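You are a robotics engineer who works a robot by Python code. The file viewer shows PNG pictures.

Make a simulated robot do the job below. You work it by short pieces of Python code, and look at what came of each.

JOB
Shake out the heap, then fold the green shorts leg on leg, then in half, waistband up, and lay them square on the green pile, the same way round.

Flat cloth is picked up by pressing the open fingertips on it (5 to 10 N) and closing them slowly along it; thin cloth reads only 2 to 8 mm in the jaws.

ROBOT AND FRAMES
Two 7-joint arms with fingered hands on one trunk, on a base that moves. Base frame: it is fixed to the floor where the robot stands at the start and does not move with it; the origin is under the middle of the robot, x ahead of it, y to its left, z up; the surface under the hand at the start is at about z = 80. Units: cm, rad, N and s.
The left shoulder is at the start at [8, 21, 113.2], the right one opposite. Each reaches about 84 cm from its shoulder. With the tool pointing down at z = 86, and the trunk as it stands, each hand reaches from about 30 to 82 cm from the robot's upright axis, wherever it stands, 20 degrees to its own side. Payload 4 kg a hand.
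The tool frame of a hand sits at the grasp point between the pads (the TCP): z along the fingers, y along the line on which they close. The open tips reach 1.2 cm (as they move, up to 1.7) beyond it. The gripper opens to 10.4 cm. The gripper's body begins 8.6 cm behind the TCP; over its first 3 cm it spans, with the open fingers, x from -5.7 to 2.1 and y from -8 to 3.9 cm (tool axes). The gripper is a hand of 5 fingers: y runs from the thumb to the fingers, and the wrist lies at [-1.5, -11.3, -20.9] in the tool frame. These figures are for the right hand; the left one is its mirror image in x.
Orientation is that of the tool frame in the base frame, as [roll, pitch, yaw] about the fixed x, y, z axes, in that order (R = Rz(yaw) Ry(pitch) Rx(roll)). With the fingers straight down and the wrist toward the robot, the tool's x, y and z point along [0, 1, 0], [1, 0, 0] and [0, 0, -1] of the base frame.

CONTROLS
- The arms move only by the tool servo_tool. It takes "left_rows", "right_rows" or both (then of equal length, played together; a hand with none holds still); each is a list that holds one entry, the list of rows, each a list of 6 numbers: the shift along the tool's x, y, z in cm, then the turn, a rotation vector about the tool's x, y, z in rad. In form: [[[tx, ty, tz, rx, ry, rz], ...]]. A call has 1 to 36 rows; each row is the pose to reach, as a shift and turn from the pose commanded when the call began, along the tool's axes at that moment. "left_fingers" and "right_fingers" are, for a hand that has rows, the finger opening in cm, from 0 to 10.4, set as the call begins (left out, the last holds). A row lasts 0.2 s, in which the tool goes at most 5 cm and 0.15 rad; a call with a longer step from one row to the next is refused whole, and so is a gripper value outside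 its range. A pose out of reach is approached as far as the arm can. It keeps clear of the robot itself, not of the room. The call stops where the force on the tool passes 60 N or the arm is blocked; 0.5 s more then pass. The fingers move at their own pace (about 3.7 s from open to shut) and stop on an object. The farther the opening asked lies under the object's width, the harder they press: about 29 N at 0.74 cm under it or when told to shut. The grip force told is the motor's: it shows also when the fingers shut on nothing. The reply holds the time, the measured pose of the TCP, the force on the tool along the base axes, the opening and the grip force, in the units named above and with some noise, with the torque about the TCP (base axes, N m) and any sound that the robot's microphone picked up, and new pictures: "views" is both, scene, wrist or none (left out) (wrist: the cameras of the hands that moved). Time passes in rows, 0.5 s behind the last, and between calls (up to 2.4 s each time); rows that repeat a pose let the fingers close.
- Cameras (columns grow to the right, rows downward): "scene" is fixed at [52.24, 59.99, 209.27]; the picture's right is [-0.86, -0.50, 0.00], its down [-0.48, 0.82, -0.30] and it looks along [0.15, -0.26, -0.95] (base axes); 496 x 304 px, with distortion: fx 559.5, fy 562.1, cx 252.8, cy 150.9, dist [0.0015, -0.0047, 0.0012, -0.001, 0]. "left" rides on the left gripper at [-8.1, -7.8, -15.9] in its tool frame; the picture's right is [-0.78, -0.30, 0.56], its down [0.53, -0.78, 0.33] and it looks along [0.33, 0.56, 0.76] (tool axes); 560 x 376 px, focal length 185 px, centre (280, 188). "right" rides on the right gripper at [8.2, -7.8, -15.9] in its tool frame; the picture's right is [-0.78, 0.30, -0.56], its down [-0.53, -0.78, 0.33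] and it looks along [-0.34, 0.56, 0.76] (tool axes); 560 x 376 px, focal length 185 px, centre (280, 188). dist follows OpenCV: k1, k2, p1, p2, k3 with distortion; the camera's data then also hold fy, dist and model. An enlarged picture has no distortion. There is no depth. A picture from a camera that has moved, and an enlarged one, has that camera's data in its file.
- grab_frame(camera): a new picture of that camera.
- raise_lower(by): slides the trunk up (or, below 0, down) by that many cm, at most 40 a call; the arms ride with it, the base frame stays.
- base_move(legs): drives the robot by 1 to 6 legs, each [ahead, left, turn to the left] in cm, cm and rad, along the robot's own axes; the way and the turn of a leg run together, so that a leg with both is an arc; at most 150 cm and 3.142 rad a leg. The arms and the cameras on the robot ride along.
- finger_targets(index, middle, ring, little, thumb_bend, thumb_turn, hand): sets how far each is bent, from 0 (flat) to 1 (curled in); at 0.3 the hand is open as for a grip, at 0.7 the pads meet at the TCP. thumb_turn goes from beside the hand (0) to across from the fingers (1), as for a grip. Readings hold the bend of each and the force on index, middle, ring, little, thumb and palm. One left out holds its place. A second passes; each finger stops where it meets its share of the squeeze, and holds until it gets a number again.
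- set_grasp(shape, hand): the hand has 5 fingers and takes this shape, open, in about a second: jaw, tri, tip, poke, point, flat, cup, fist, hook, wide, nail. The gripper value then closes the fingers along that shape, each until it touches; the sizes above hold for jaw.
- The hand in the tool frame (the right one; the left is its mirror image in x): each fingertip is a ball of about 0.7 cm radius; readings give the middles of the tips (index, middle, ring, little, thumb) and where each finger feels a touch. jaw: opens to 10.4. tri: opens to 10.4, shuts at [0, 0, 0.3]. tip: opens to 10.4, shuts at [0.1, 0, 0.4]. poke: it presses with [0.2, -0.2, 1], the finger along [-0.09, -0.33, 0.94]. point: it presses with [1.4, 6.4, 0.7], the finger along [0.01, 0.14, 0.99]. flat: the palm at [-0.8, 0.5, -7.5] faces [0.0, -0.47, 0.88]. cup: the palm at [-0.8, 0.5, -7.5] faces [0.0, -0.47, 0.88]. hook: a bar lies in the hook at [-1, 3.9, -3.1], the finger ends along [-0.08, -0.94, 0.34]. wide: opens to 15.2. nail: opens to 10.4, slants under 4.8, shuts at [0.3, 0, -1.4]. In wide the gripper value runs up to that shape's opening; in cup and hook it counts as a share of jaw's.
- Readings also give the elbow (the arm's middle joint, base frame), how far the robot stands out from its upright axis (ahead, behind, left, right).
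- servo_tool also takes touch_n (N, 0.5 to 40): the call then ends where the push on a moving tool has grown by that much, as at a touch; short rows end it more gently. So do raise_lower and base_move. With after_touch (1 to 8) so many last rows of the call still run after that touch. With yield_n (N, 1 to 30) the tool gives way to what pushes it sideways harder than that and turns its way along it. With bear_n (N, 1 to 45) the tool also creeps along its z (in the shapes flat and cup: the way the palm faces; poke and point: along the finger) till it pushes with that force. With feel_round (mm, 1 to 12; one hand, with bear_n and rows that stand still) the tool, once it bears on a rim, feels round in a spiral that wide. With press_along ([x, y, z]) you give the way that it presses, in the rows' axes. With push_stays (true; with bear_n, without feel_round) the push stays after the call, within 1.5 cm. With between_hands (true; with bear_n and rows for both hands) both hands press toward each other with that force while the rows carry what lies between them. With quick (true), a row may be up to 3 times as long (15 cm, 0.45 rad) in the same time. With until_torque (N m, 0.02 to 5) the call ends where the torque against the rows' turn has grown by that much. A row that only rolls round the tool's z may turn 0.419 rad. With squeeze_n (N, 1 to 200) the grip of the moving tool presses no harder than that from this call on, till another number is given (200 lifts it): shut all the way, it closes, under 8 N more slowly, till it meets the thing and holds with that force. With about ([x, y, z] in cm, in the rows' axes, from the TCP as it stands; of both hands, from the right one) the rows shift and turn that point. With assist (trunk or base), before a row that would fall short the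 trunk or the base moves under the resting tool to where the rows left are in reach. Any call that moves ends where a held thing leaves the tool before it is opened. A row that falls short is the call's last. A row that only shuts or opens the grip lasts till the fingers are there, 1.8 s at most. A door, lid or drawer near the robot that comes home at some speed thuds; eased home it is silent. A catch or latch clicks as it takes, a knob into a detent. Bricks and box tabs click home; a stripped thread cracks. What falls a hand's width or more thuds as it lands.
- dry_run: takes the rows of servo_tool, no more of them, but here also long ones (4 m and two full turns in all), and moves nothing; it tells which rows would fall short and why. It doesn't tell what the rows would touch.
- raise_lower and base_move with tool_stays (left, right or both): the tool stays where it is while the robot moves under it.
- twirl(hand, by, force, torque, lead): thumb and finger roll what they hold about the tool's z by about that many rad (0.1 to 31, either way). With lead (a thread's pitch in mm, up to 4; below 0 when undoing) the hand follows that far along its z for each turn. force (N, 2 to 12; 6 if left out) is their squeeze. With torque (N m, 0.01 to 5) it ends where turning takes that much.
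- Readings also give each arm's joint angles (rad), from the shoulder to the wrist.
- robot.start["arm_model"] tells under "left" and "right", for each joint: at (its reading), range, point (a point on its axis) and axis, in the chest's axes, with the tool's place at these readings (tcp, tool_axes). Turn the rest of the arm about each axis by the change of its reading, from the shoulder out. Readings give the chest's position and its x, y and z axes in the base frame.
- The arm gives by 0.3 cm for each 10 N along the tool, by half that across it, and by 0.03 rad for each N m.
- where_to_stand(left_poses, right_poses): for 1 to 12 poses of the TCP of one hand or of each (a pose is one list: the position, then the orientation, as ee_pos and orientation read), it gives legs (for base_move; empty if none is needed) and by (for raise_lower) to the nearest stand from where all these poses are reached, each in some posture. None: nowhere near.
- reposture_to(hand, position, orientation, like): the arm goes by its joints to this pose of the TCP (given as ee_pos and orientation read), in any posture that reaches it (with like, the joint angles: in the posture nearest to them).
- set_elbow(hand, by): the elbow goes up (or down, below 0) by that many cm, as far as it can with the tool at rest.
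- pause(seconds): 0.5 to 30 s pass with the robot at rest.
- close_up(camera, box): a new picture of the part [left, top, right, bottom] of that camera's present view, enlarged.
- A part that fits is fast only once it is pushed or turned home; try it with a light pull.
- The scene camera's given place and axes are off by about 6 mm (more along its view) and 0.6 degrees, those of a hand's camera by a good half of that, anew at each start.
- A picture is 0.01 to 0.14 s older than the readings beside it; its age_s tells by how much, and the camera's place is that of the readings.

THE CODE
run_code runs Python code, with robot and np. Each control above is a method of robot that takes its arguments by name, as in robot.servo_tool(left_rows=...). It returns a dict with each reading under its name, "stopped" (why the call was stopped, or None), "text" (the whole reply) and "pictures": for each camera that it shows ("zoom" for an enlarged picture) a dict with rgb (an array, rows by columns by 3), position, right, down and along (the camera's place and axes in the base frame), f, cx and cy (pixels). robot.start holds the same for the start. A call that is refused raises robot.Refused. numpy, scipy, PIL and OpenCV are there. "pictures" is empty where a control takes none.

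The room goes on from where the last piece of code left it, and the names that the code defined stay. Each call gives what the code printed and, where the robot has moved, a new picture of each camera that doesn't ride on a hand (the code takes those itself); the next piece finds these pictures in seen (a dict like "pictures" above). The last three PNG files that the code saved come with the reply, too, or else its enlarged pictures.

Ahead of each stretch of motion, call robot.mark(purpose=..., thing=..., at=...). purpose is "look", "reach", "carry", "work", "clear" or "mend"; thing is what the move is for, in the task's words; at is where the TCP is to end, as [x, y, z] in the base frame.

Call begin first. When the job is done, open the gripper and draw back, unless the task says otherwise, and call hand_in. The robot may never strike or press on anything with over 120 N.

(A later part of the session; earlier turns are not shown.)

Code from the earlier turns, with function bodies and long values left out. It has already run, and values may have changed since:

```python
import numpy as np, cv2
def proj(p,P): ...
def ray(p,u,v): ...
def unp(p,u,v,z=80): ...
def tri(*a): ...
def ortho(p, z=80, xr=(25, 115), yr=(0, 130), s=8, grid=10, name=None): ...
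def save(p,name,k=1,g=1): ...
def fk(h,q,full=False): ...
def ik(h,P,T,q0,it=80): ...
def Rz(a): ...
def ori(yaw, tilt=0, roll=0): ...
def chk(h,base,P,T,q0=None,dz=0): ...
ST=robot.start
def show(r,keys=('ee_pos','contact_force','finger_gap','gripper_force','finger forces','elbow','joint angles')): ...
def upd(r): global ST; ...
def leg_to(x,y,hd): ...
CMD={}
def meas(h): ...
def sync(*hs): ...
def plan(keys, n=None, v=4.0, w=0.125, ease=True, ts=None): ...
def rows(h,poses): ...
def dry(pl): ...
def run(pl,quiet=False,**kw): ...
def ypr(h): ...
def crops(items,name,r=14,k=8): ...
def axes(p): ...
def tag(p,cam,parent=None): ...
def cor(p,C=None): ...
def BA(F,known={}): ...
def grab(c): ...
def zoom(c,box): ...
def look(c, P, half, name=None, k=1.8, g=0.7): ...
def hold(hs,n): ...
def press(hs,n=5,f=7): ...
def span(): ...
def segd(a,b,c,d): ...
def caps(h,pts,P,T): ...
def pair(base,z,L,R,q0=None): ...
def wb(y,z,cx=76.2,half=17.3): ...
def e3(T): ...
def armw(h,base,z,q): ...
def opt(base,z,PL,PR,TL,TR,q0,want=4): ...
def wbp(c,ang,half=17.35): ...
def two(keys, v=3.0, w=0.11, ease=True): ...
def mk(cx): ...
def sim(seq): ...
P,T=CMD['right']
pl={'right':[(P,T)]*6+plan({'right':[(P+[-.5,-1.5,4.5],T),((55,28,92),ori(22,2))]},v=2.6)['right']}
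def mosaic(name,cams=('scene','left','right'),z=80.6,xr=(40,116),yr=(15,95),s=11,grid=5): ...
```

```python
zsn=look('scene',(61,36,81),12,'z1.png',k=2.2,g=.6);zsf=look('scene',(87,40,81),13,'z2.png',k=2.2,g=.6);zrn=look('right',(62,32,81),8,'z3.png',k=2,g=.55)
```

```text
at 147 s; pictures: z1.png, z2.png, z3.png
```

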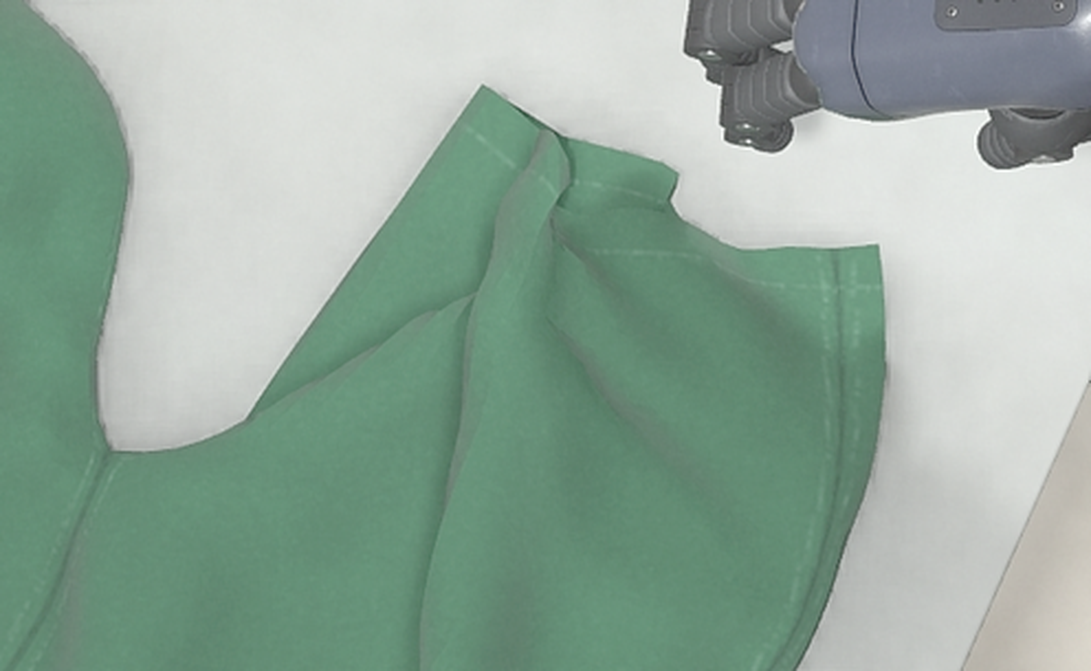

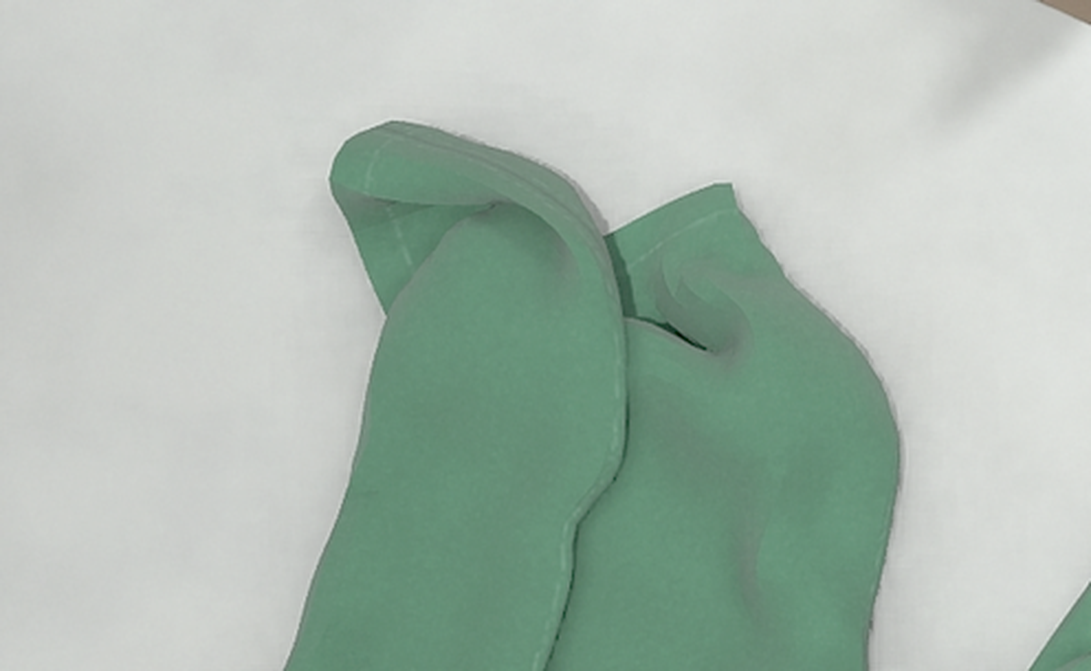

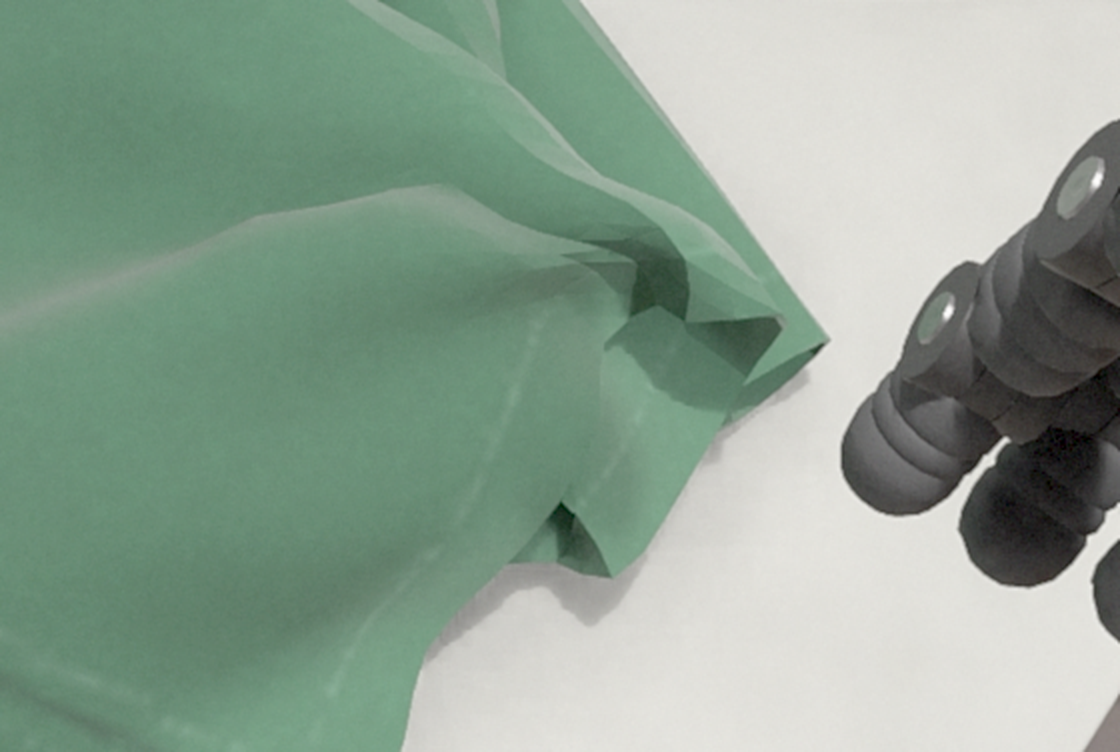

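```python
zl=look('left',(57,72,81),8);ortho(zl,z=80.8,xr=(48,68),yr=(62,82),s=36,grid=2,name='o1.png')
zr=look('right',(55,32,81),8);ortho(zr,z=80.8,xr=(45,65),yr=(22,42),s=36,grid=2,name='o2.png')
ortho(zsn,z=80.8,xr=(45,65),yr=(22,42),s=36,grid=2,name='o3.png')
```

```text
at 147 s; pictures: o1.png, o2.png, o3.png
```

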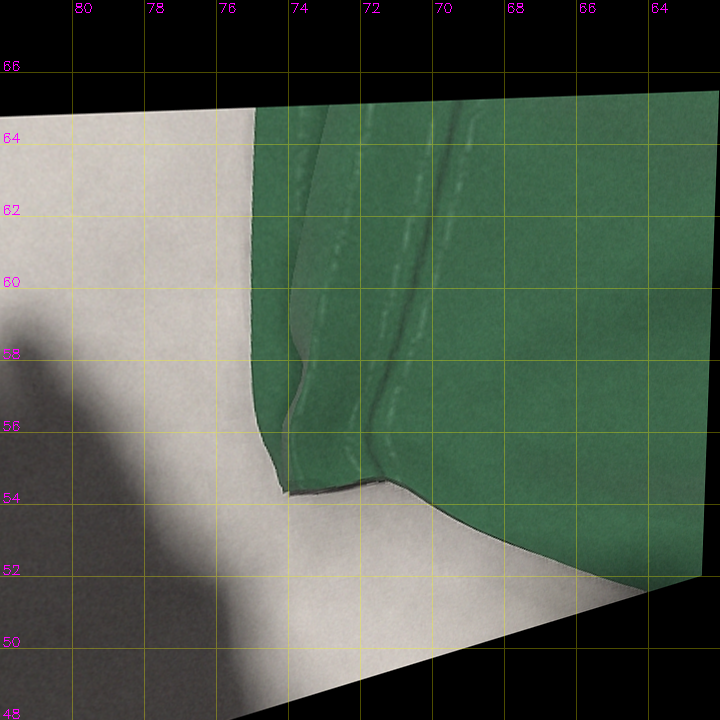

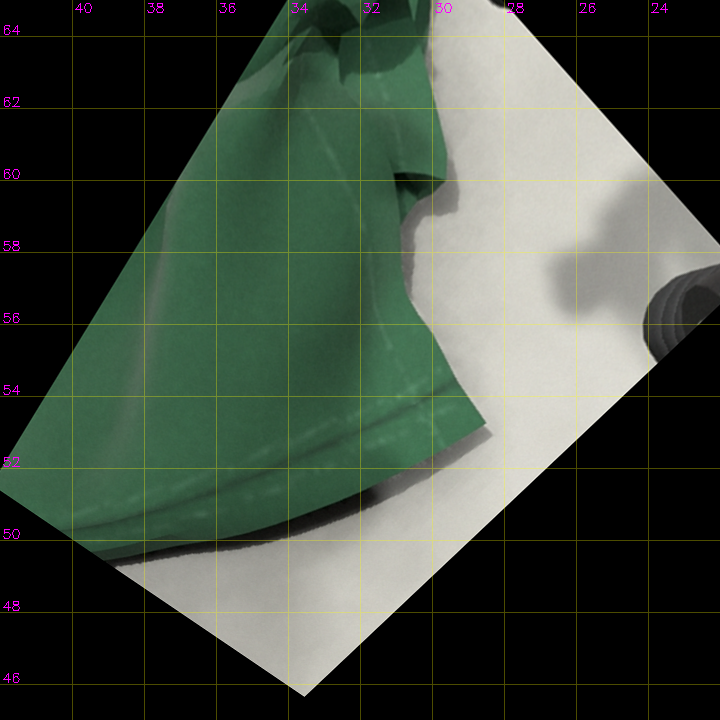

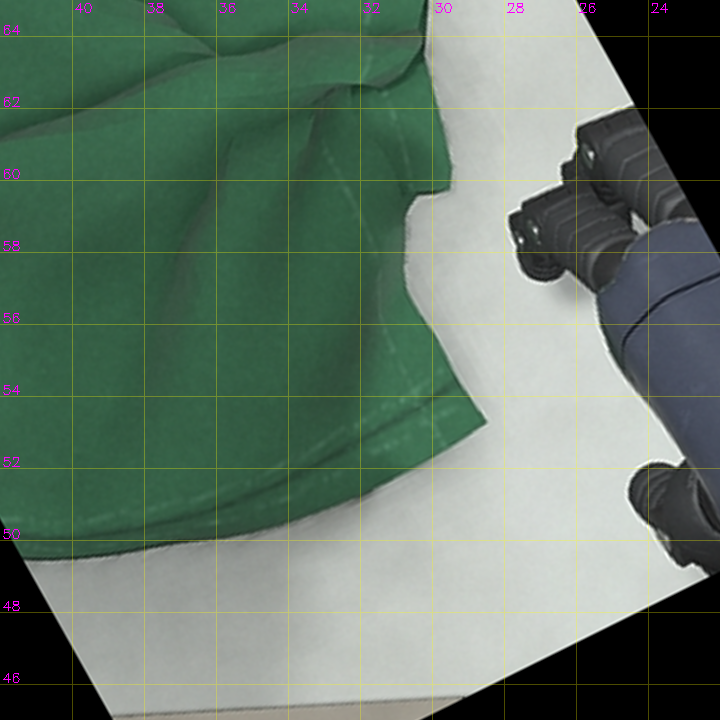

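```python
robot.mark(purpose='reach',thing='near waist and hem corners of the green shorts',at=[52.9,31.2,81.3])
pl=plan({'left':[((55,73.5,87),ori(12)),((55.0,72.2,82.2),ori(6))],'right':[((53.2,30.6,85.5),ori(26)),((52.9,31.1,82.2),ori(27))]},v=3.0)
d=dry(pl)
if 'every row is in reach' in d['text']:
    r=run(pl,left_fingers=5.2,quiet=True)
    press(['left','right'])
    look('left',(55,72,81),6,'z1.png',g=.5);look('right',(53,31,81),6,'z2.png',g=.5)
```

```text
8 rows: every row is in reach
left fingertips at the last pose, as now bent (base frame): [[58.0, 72.3, 81.7], [57.8, 74.0, 81.7], [57.7, 75.7, 82.1], [57.7, 77.1, 83.3], [52.1, 72.2, 81.8]]
right fingertips at the last pose, as now bent (base frame): [[55.5, 33.1, 81.6], [56.3, 31.6, 81.7], [57.1, 30.0, 82.0], [58.0, 28.9, 83.2], [49.8, 29.5, 81.7]]
left joints allow a turn about the tool's z of: [0.524, -2.443]
right joints allow a turn about the tool's z of: [0.175, -0.524]
left joints allow a turn about the tool's z of: [0.698, -2.269]
right joints allow a turn about the tool's z of: [0.175, -0.524]
left [55.28, 72.62, 81.15] [0.2, -0.6, 9.2]
right [52.94, 31.07, 81.38] [0.1, -0.5, 7.0]
at 151 s; pictures: scene, z1.png, z2.png
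```

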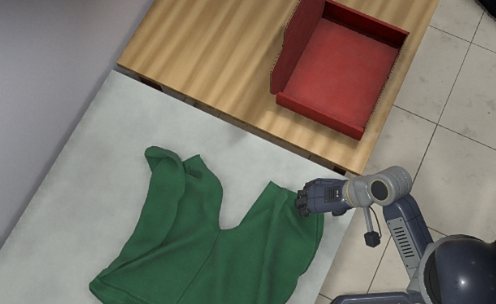

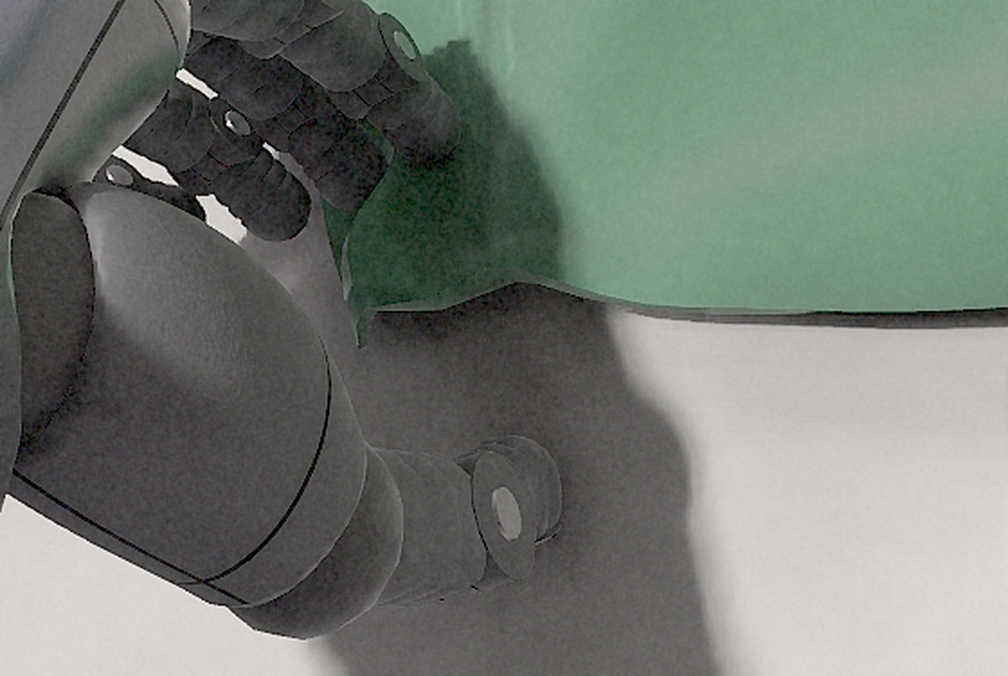

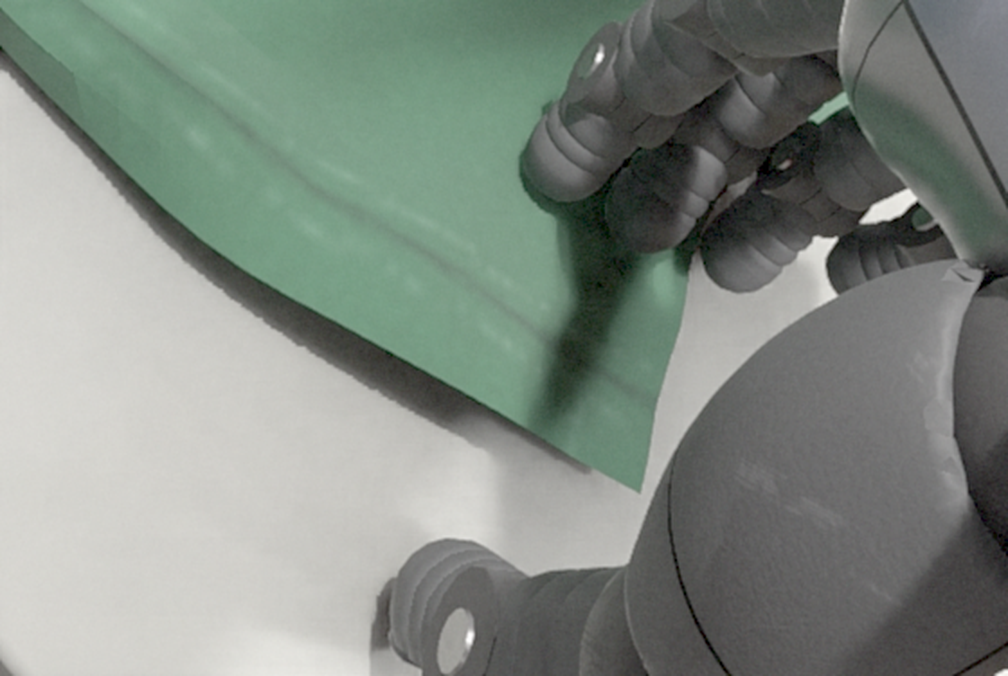

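```python
r=run(hold(['left','right'],8),bear_n=6,left_fingers=0,right_fingers=0,quiet=True)
print(ST['left_fingertips'],ST['right_fingertips'])
robot.mark(purpose='mend',thing='near half of the green shorts',at=[76.5,32,108.5])
pl=plan({'left':[((55.8,72.6,85),ori(6)),((63,73.2,94),ori(10,3)),((72.5,73.8,98.5),ori(12,5))],'right':[((53.6,31.1,86),ori(24,2)),((63,31.3,101),ori(18,6)),((76.5,32,108.5),ori(14,8))]},v=3)
d=dry(pl)
if 'every row is in reach' in d['text']:
    r=run(pl);print(span())
    save(grab('left'),'l.png',2,.55);save(grab('right'),'r.png',2,.55);look('scene',(78,44,88),26,'z3.png',k=2.1,g=.6)
```

```text
left joints allow a turn about the tool's z of: [0.524, -2.269]
right joints allow a turn about the tool's z of: [0.175, -0.524]
[[-0.78, 1.33, 0.35], [1.21, 0.67, 0.44], [2.76, 0.46, -0.02], [4.18, 0.71, -1.23], [-0.16, -0.08, 0.28]] [[0.69, 0.4, 0.31], [-0.92, 0.1, 0.38], [-2.79, -0.06, 0.11], [-4.18, 0.12, -1.14], [-0.01, -0.94, 0.37]]
13 rows: every row is in reach
left fingertips at the last pose, as now bent (base frame): [[73.9, 73.2, 98.0], [72.9, 75.0, 97.8], [72.2, 76.5, 98.2], [72.1, 77.9, 99.4], [72.4, 73.6, 97.9]]
right fingertips at the last pose, as now bent (base frame): [[76.7, 32.9, 107.9], [76.8, 31.3, 107.9], [77.1, 29.4, 108.2], [77.5, 28.1, 109.5], [75.6, 32.0, 107.8]]
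left joints allow a turn about the tool's z of: [1.222, -1.047]
right joints allow a turn about the tool's z of: [3.316, -2.269]
stopped: None | clock 158.6 | base [12.53, 53.8, 0.577] | chest [13.01, 53.65, 122.35]
  left ee_pos [72.55, 73.69, 98.14]; contact_force [1.5, 1.3, 0.2]; finger_gap 0.0; gripper_force 29.1; finger forces [0.0, 0.0, 0.0, 0.0, 0.0, 0.0]; elbow [34.5, 89.5, 121.8]; joint angles [-0.161, 1.545, -1.698, 0.956, 1.035, -0.953, 0.967]
  right ee_pos [76.57, 32.11, 108.22]; contact_force [0.0, -0.7, 0.5]; finger_gap 0.0; gripper_force 29.0; finger forces [0.0, 0.0, 0.0, 0.1, 0.0, 0.0]; elbow [50.2, 32.4, 100.9]; joint angles [0.965, 0.841, 0.003, 1.759, 0.459, -1.894, -0.333]
42.972819316400454
at 161 s; pictures: scene, l.png, r.png, z3.png
```

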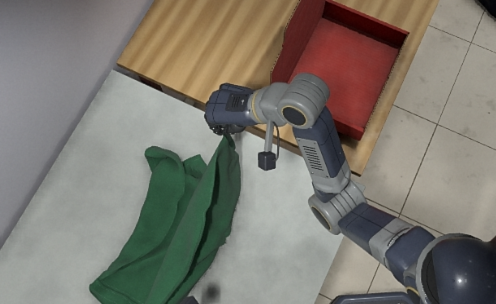

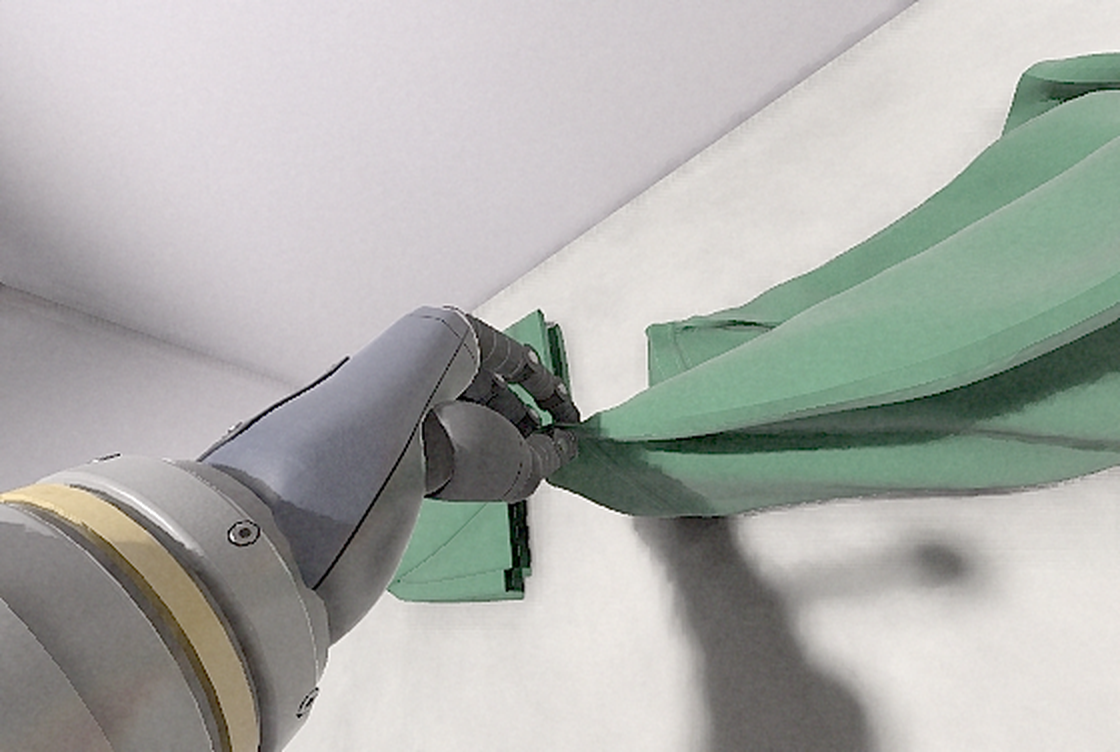

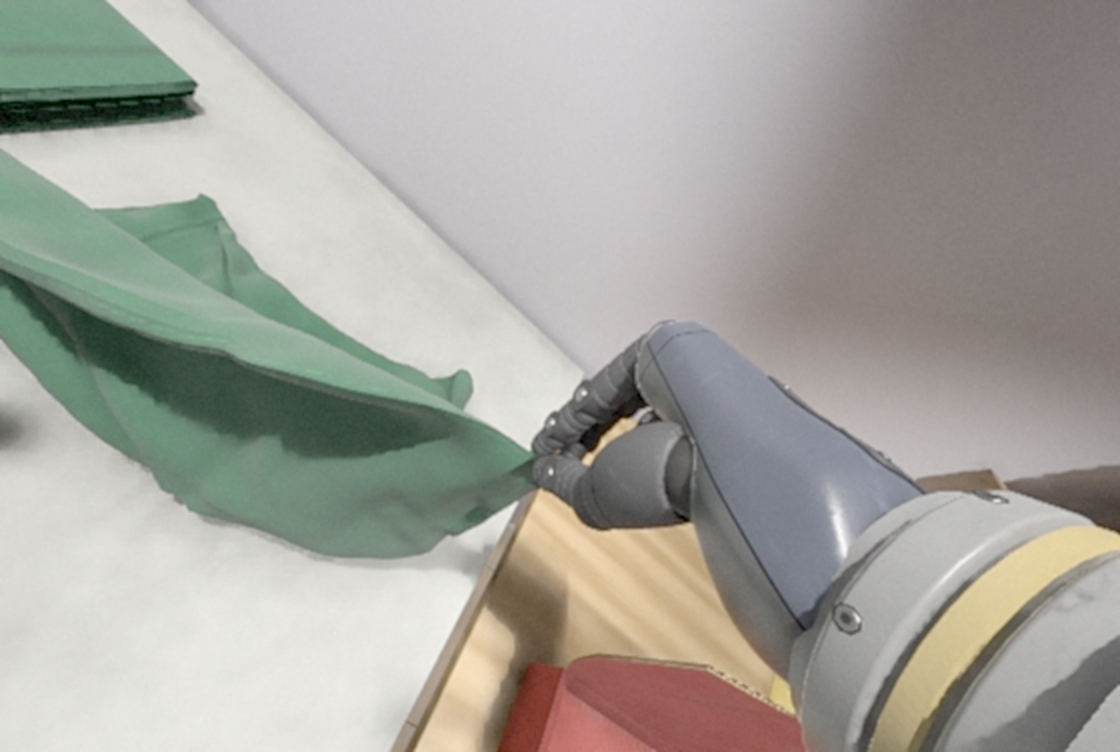

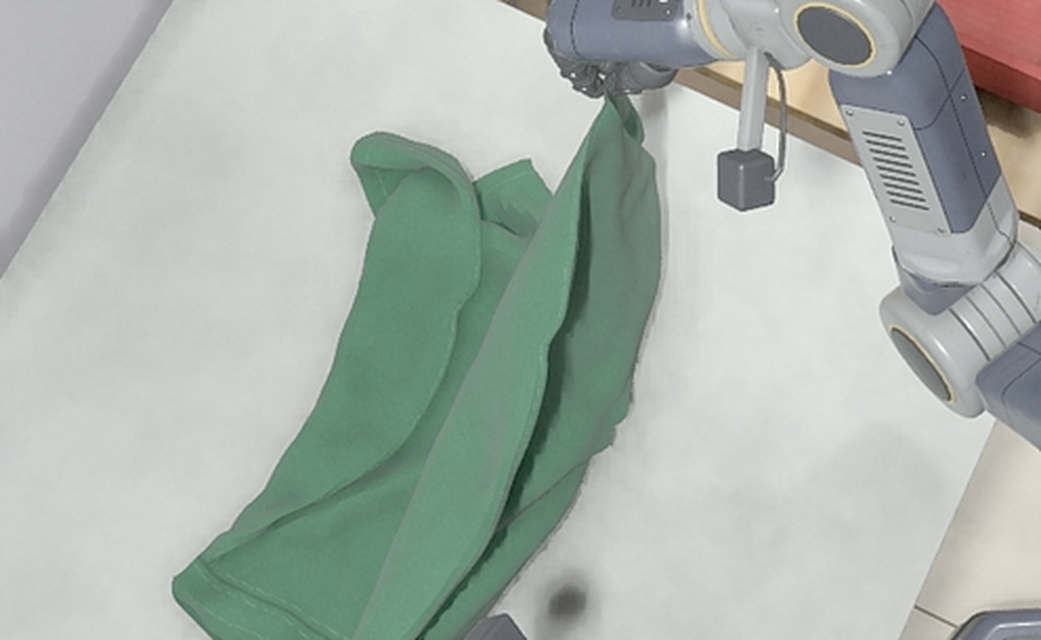

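```python
robot.mark(purpose='work',thing='lay the near half of the green shorts flat',at=[48,30.5,85])
L_=[((75.5,74.2,99.5),ori(12,5)),((72,74.2,97.5),ori(12,7)),((63,74.2,92),ori(10,10)),((57.5,74.2,87.5),ori(8,12)),((55.8,74.2,85),ori(8,12))]
R_=[((81.5,32.3,110),ori(14,8)),((76.5,32,107),ori(14,9)),((62,31.4,97.5),ori(14,10)),((51.5,31,89.5),ori(14,12)),((48.5,30.9,85.2),ori(14,12))]
print([round(float(np.linalg.norm(np.subtract(a[0],b[0]))),1) for a,b in zip(L_,R_)])
pl=plan({'left':L_,'right':R_},v=2.6)
d=dry(pl)
if 'every row is in reach' in d['text']:
    r=run(pl);print(span())
    mosaic('o')
```

```text
[43.6, 43.5, 43.2, 43.7, 43.9]
19 rows: every row is in reach
left fingertips at the last pose, as now bent (base frame): [[57.1, 73.6, 84.7], [56.2, 75.4, 84.4], [55.7, 77.0, 84.8], [55.5, 78.4, 86.0], [55.7, 74.1, 84.6]]
right fingertips at the last pose, as now bent (base frame): [[48.8, 31.7, 84.6], [48.9, 30.1, 84.6], [49.2, 28.2, 84.8], [49.4, 26.8, 86.1], [47.7, 30.8, 84.5]]
left joints allow a turn about the tool's z of: [6.283, -2.443]
right joints allow a turn about the tool's z of: [2.618, -0.698]
stopped: None | clock 164.8 | base [12.53, 53.8, 0.577] | chest [12.77, 53.73, 122.46]
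  left ee_pos [55.63, 74.26, 84.64]; contact_force [0.9, 0.5, 0.2]; finger_gap 0.0; gripper_force 28.9; finger forces [0.1, 0.0, 0.1, 0.0, 0.0, 0.0]; elbow [26.3, 97.8, 114.0]; joint angles [0.237, 1.255, -2.026, 1.649, 0.234, -0.988, 1.609]
  right ee_pos [48.49, 30.89, 84.95]; contact_force [2.2, 0.0, 0.6]; finger_gap 0.0; gripper_force 28.8; finger forces [0.0, 0.0, 0.0, 0.1, 0.0, 0.0]; elbow [20.5, 51.8, 96.6]; joint angles [1.365, -0.475, 0.394, 2.166, 1.011, -1.513, -1.319]
43.95489278794797
at 166 s; pictures: scene, o_scene.png, o_left.png, o_right.png
```

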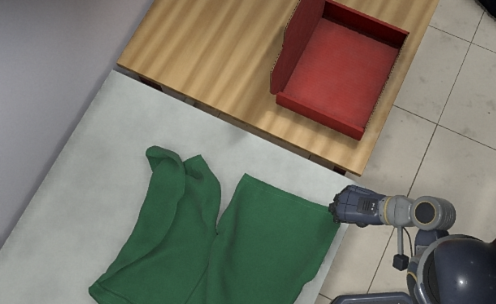

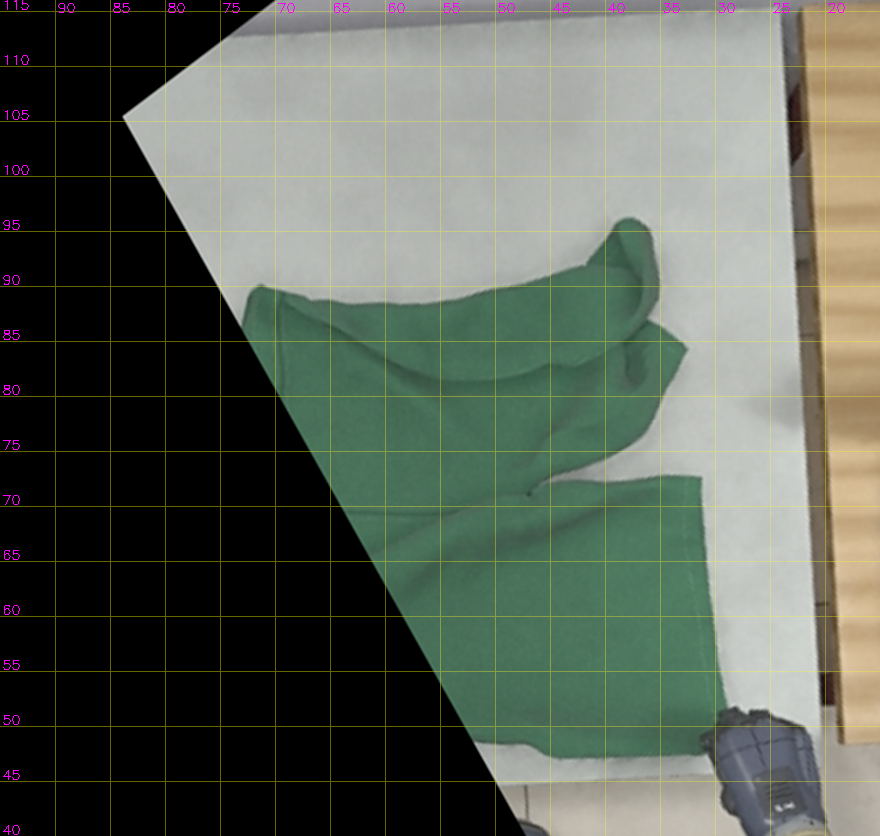

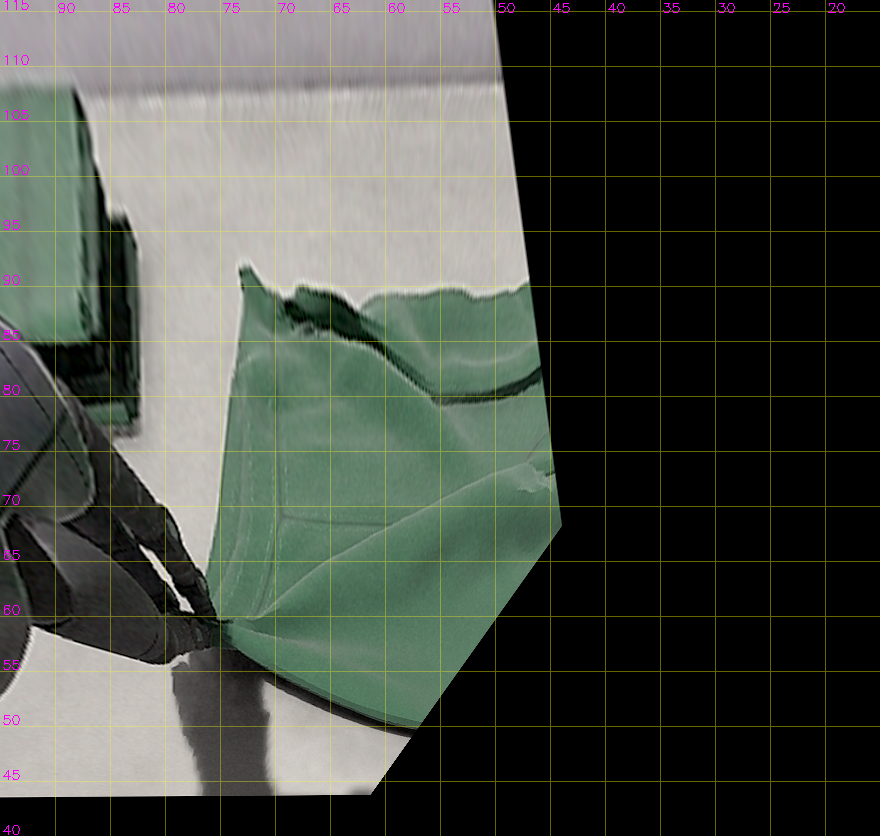

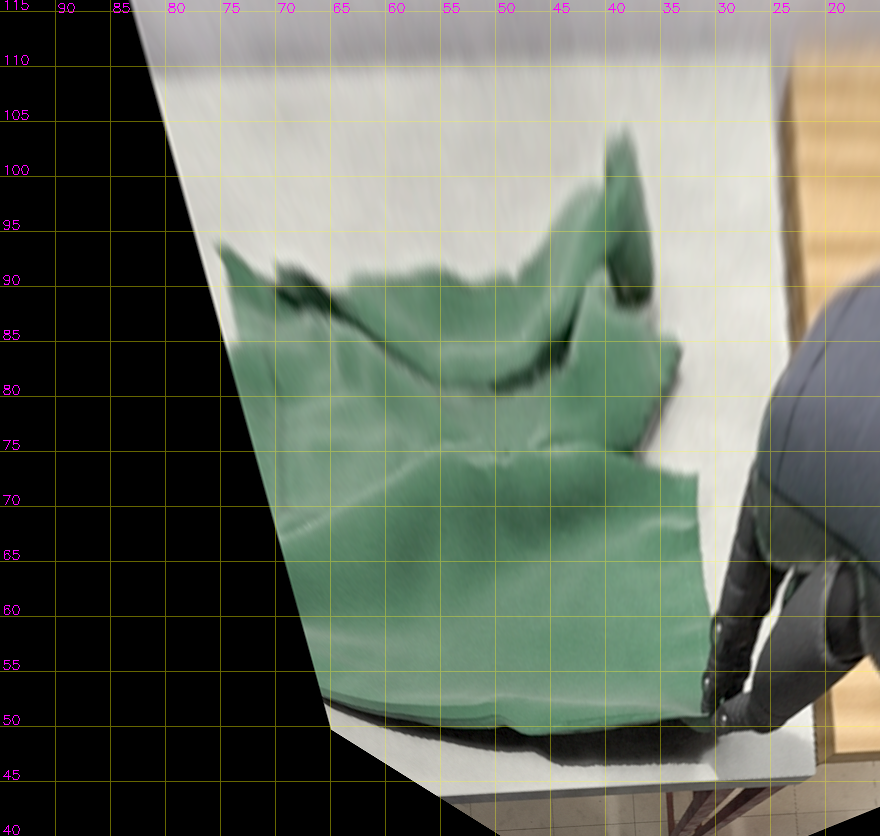

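```python
pl=plan({'left':[((54.6,74.6,82.3),ori(8,12))],'right':[((47.8,30.8,82.3),ori(14,12))]},v=1.0)
r=run(pl,quiet=True)
robot.mark(purpose='clear',thing='near half of the green shorts',at=[58,33,97])
Pl,Tl=CMD['left'];Pr,Tr=CMD['right']
p2=plan({'left':[(Pl+[-1,0,5],Tl),((55,80,97),ori(22,4))],'right':[(Pr+[-1,0,5],Tr),((56,36,97),ori(24,6))]},v=3)
pl={'left':[(Pl,Tl)]*6+p2['left'],'right':[(Pr,Tr)]*6+p2['right']}
d=dry(pl)
if 'every row is in reach' in d['text']:
    r=run(pl,left_fingers=5.2,right_fingers=5.2)
    save(grab('left'),'l.png',2,.6);save(grab('right'),'r.png',2,.6);save(zoom('scene',[340,190,496,304]),'z3.png',2,.5)
```

```text
left joints allow a turn about the tool's z of: [6.109, -2.443]
right joints allow a turn about the tool's z of: [2.793, -0.873]
13 rows: every row is in reach
left fingertips at the last pose, as now bent (base frame): [[56.4, 79.7, 96.5], [55.0, 81.4, 96.3], [54.3, 82.7, 96.7], [53.9, 84.1, 97.9], [55.0, 79.9, 96.6]]
right fingertips at the last pose, as now bent (base frame): [[56.0, 36.8, 96.4], [56.4, 35.3, 96.3], [57.1, 33.5, 96.6], [57.7, 32.2, 97.9], [55.2, 35.8, 96.4]]
left joints allow a turn about the tool's z of: [3.665, -2.094]
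right joints allow a turn about the tool's z of: [0.349, -0.175]
stopped: None | clock 171.3 | base [12.53, 53.8, 0.577] | chest [12.77, 53.74, 122.35]
  left ee_pos [54.89, 79.96, 96.78]; contact_force [0.6, 0.1, -0.1]; finger_gap 5.22; gripper_force 0.1; finger forces [0.0, 0.1, 0.0, 0.0, 0.1, 0.0]; elbow [24.8, 100.4, 121.8]; joint angles [0.328, 1.539, -1.747, 1.77, 0.782, -1.239, 1.438]
  right ee_pos [55.91, 36.1, 96.76]; contact_force [0.2, -1.2, 1.9]; finger_gap 5.08; gripper_force 0.0; finger forces [0.0, 0.0, 0.1, 0.0, 0.0, 0.1]; elbow [30.7, 41.0, 92.3]; joint angles [1.051, 0.054, 0.232, 2.384, 0.714, -1.955, -0.688]
at 171 s; pictures: scene, l.png, r.png, z3.png
```

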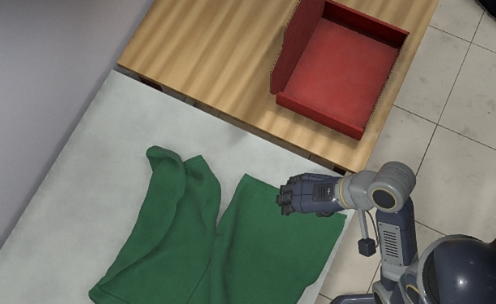

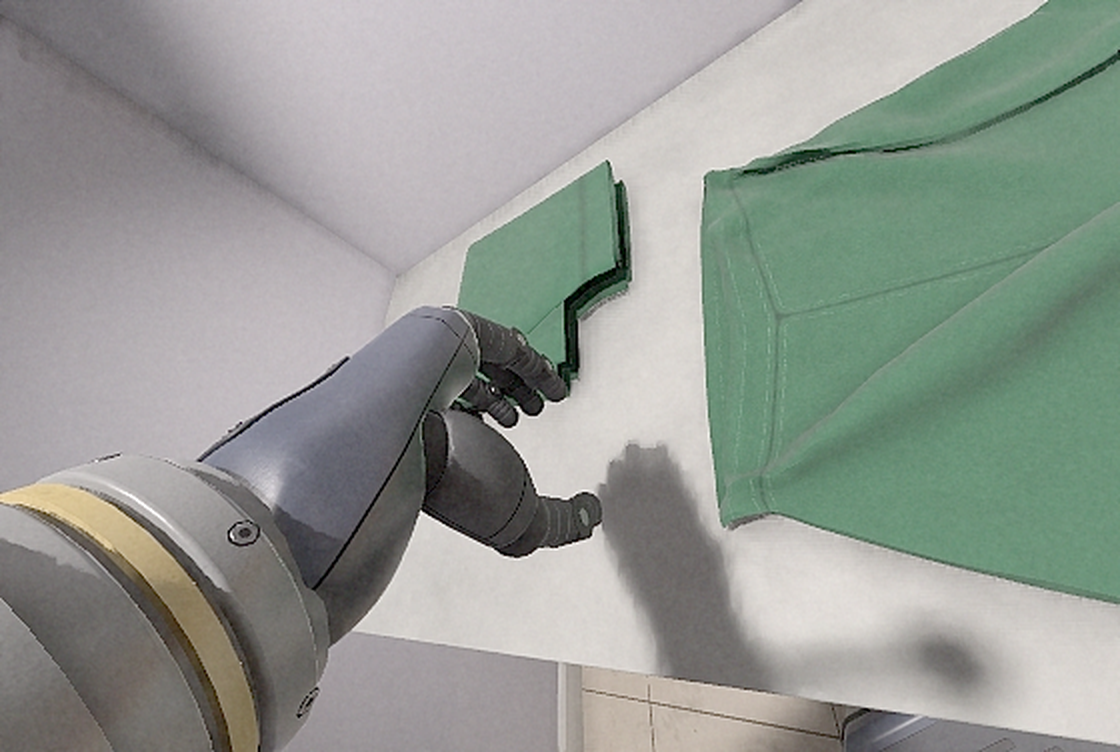

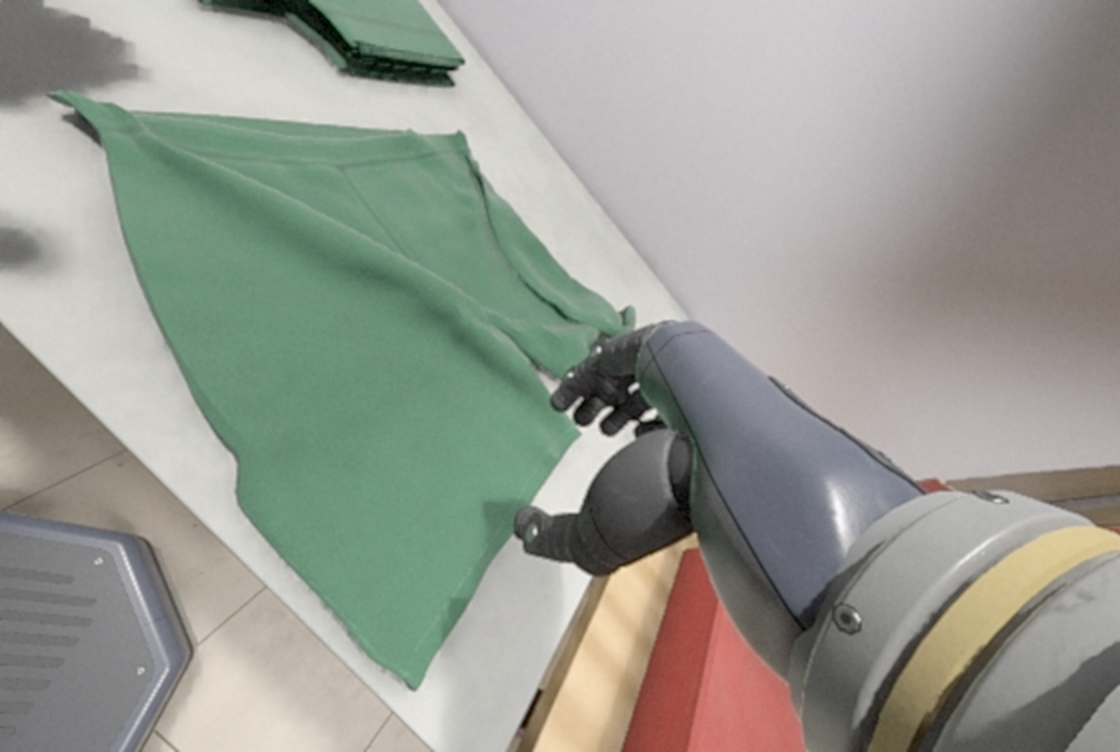

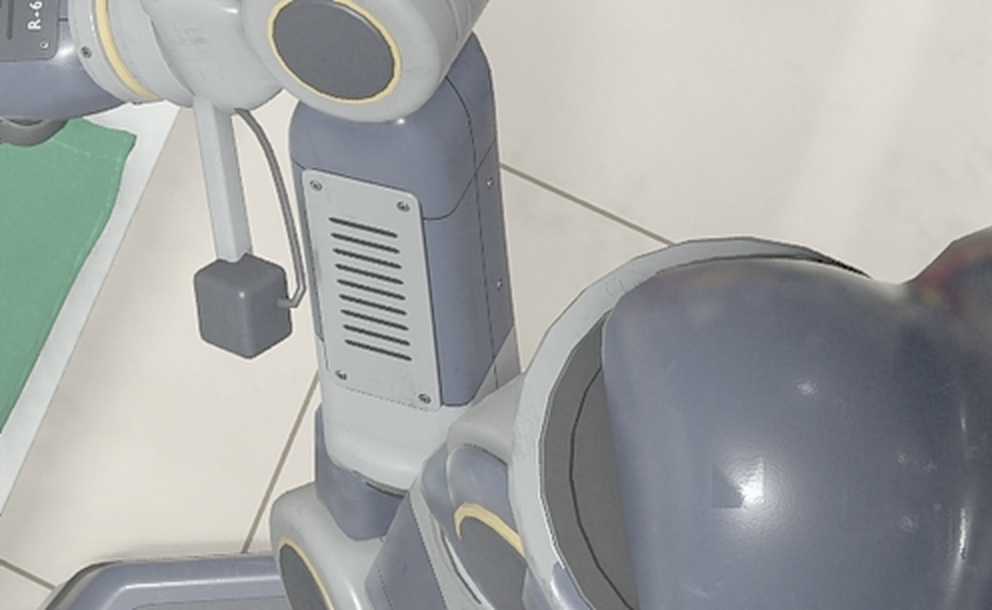

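```python
robot.mark(purpose='reach',thing='far waist and hem corners of the green shorts',at=[94,37,92])
r=upd(robot.base_move(legs=[leg_to(23.5,52.5,3.75)]));show(r);sync()
zsf=look('scene',(92,38,81),8,'z1.png',k=2.2,g=.6)
mosaic('o',cams=('scene','left'))
```

```text
stopped: None | clock 173.6 | base [23.7, 52.4, 0.068] | chest [23.95, 52.28, 122.35]
  left ee_pos [73.5, 54.63, 96.68]; contact_force [1.6, 0.2, -0.9]; finger_gap 5.22; gripper_force 0.1; finger forces [0.0, 0.0, 0.0, 0.0, 0.0, 0.1]; elbow [57.1, 87.2, 121.7]; joint angles [0.328, 1.538, -1.749, 1.768, 0.78, -1.239, 1.438]
  right ee_pos [53.02, 15.83, 96.74]; contact_force [0.9, -0.9, 2.2]; finger_gap 5.08; gripper_force 0.0; finger forces [0.0, 0.0, 0.0, 0.0, 0.1, 0.0]; elbow [33.3, 32.4, 92.3]; joint angles [1.051, 0.056, 0.232, 2.384, 0.714, -1.953, -0.688]
at 174 s; pictures: scene, z1.png, o_scene.png, o_left.png
```

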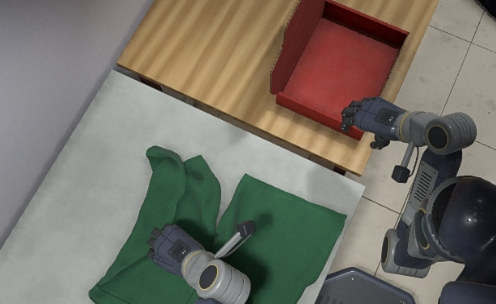

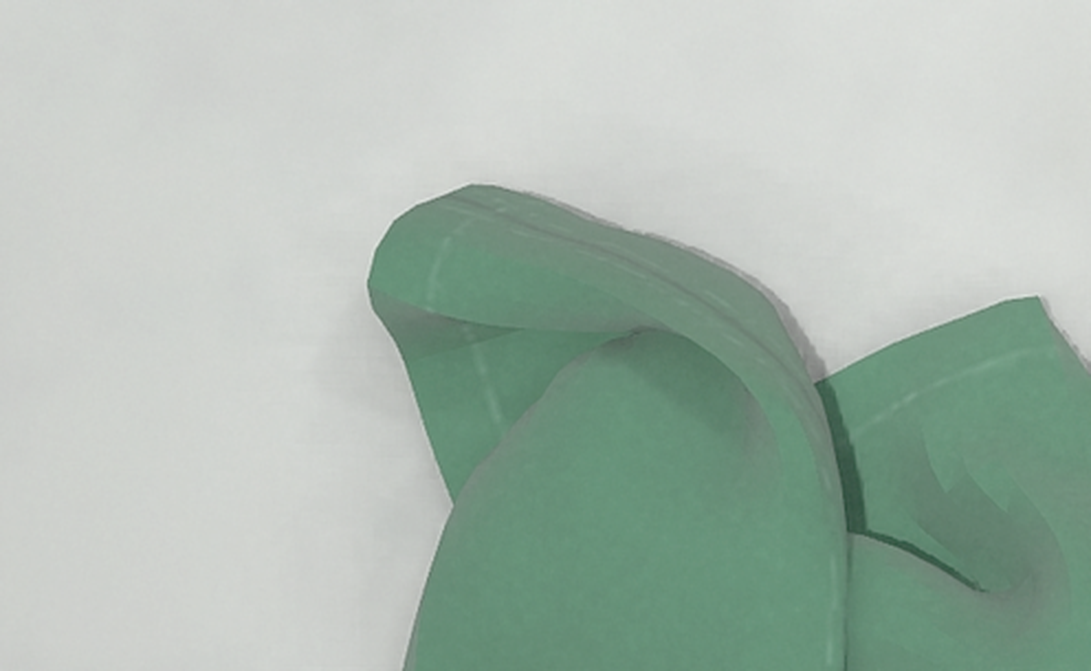

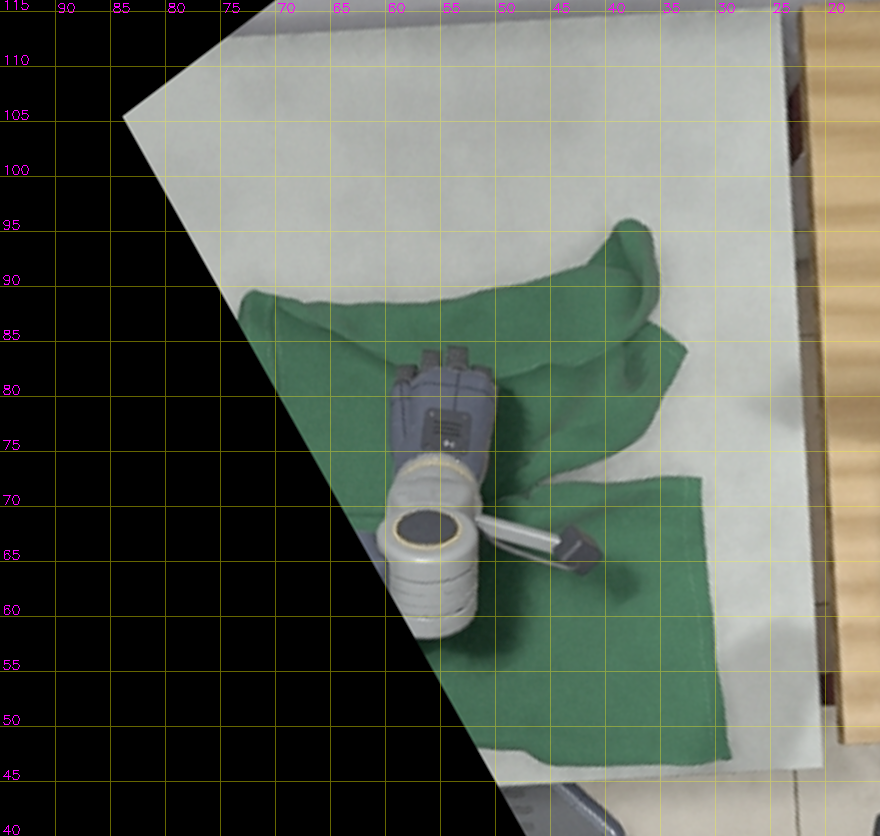

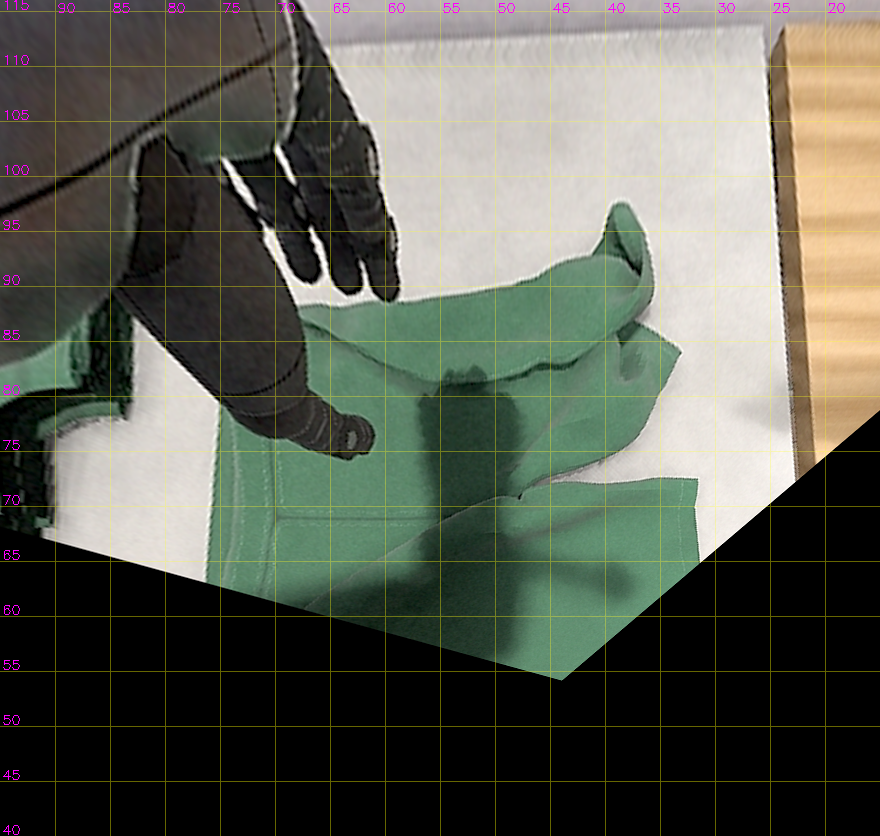

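```python
pl=plan({'left':[((81,65,99),ori(-6,2)),((87,72,100),ori(-8))],'right':[((70,28,101),ori(15,4)),((91,35.5,100),ori(40))]},v=4)
d=dry(pl)
if 'every row is in reach' in d['text']:
    r=run(pl,right_fingers=6,quiet=True)
    r=upd(robot.raise_lower(by=-10));show(r);sync()
    zl=look('left',(89,71,81),8);ortho(zl,z=81,xr=(79,99),yr=(61,81),s=36,grid=2,name='o1.png')
    zr=look('right',(93,38,81.5),8,'z2.png',g=.55);ortho(zsf,z=82,xr=(82,102),yr=(28,48),s=36,grid=2,name='o3.png')
```

```text
11 rows: every row is in reach
left fingertips at the last pose, as now bent (base frame): [[90.1, 71.0, 99.6], [90.4, 72.7, 99.6], [90.7, 74.3, 100.0], [91.1, 75.9, 101.3], [83.6, 72.6, 99.7]]
right fingertips at the last pose, as now bent (base frame): [[93.1, 38.2, 99.5], [94.2, 36.9, 99.6], [95.3, 35.6, 100.1], [96.4, 34.6, 101.3], [88.3, 33.4, 99.7]]
left joints allow a turn about the tool's z of: [1.396, -1.92]
right joints allow a turn about the tool's z of: [2.269, -0.873]
stopped: None | clock 178.1 | base [23.71, 52.4, 0.068] | chest [24.03, 52.39, 112.37]
  left ee_pos [86.98, 72.1, 90.16]; contact_force [0.9, 0.3, 0.1]; finger_gap 5.21; gripper_force 0.1; finger forces [0.0, 0.0, 0.0, 0.1, 0.0, 0.1]; elbow [52.3, 94.2, 113.3]; joint angles [0.609, 1.597, -1.646, 1.297, 1.271, -0.941, 0.6]
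  right ee_pos [90.93, 35.54, 90.14]; contact_force [-0.3, -1.7, 2.6]; finger_gap 6.0; gripper_force 0.0; finger forces [0.0, 0.1, 0.0, 0.0, 0.0, 0.1]; elbow [57.2, 25.9, 95.5]; joint angles [0.293, 1.04, -0.26, 1.045, 0.632, -1.524, -0.576]
at 178 s; pictures: scene, o1.png, z2.png, o3.png
```

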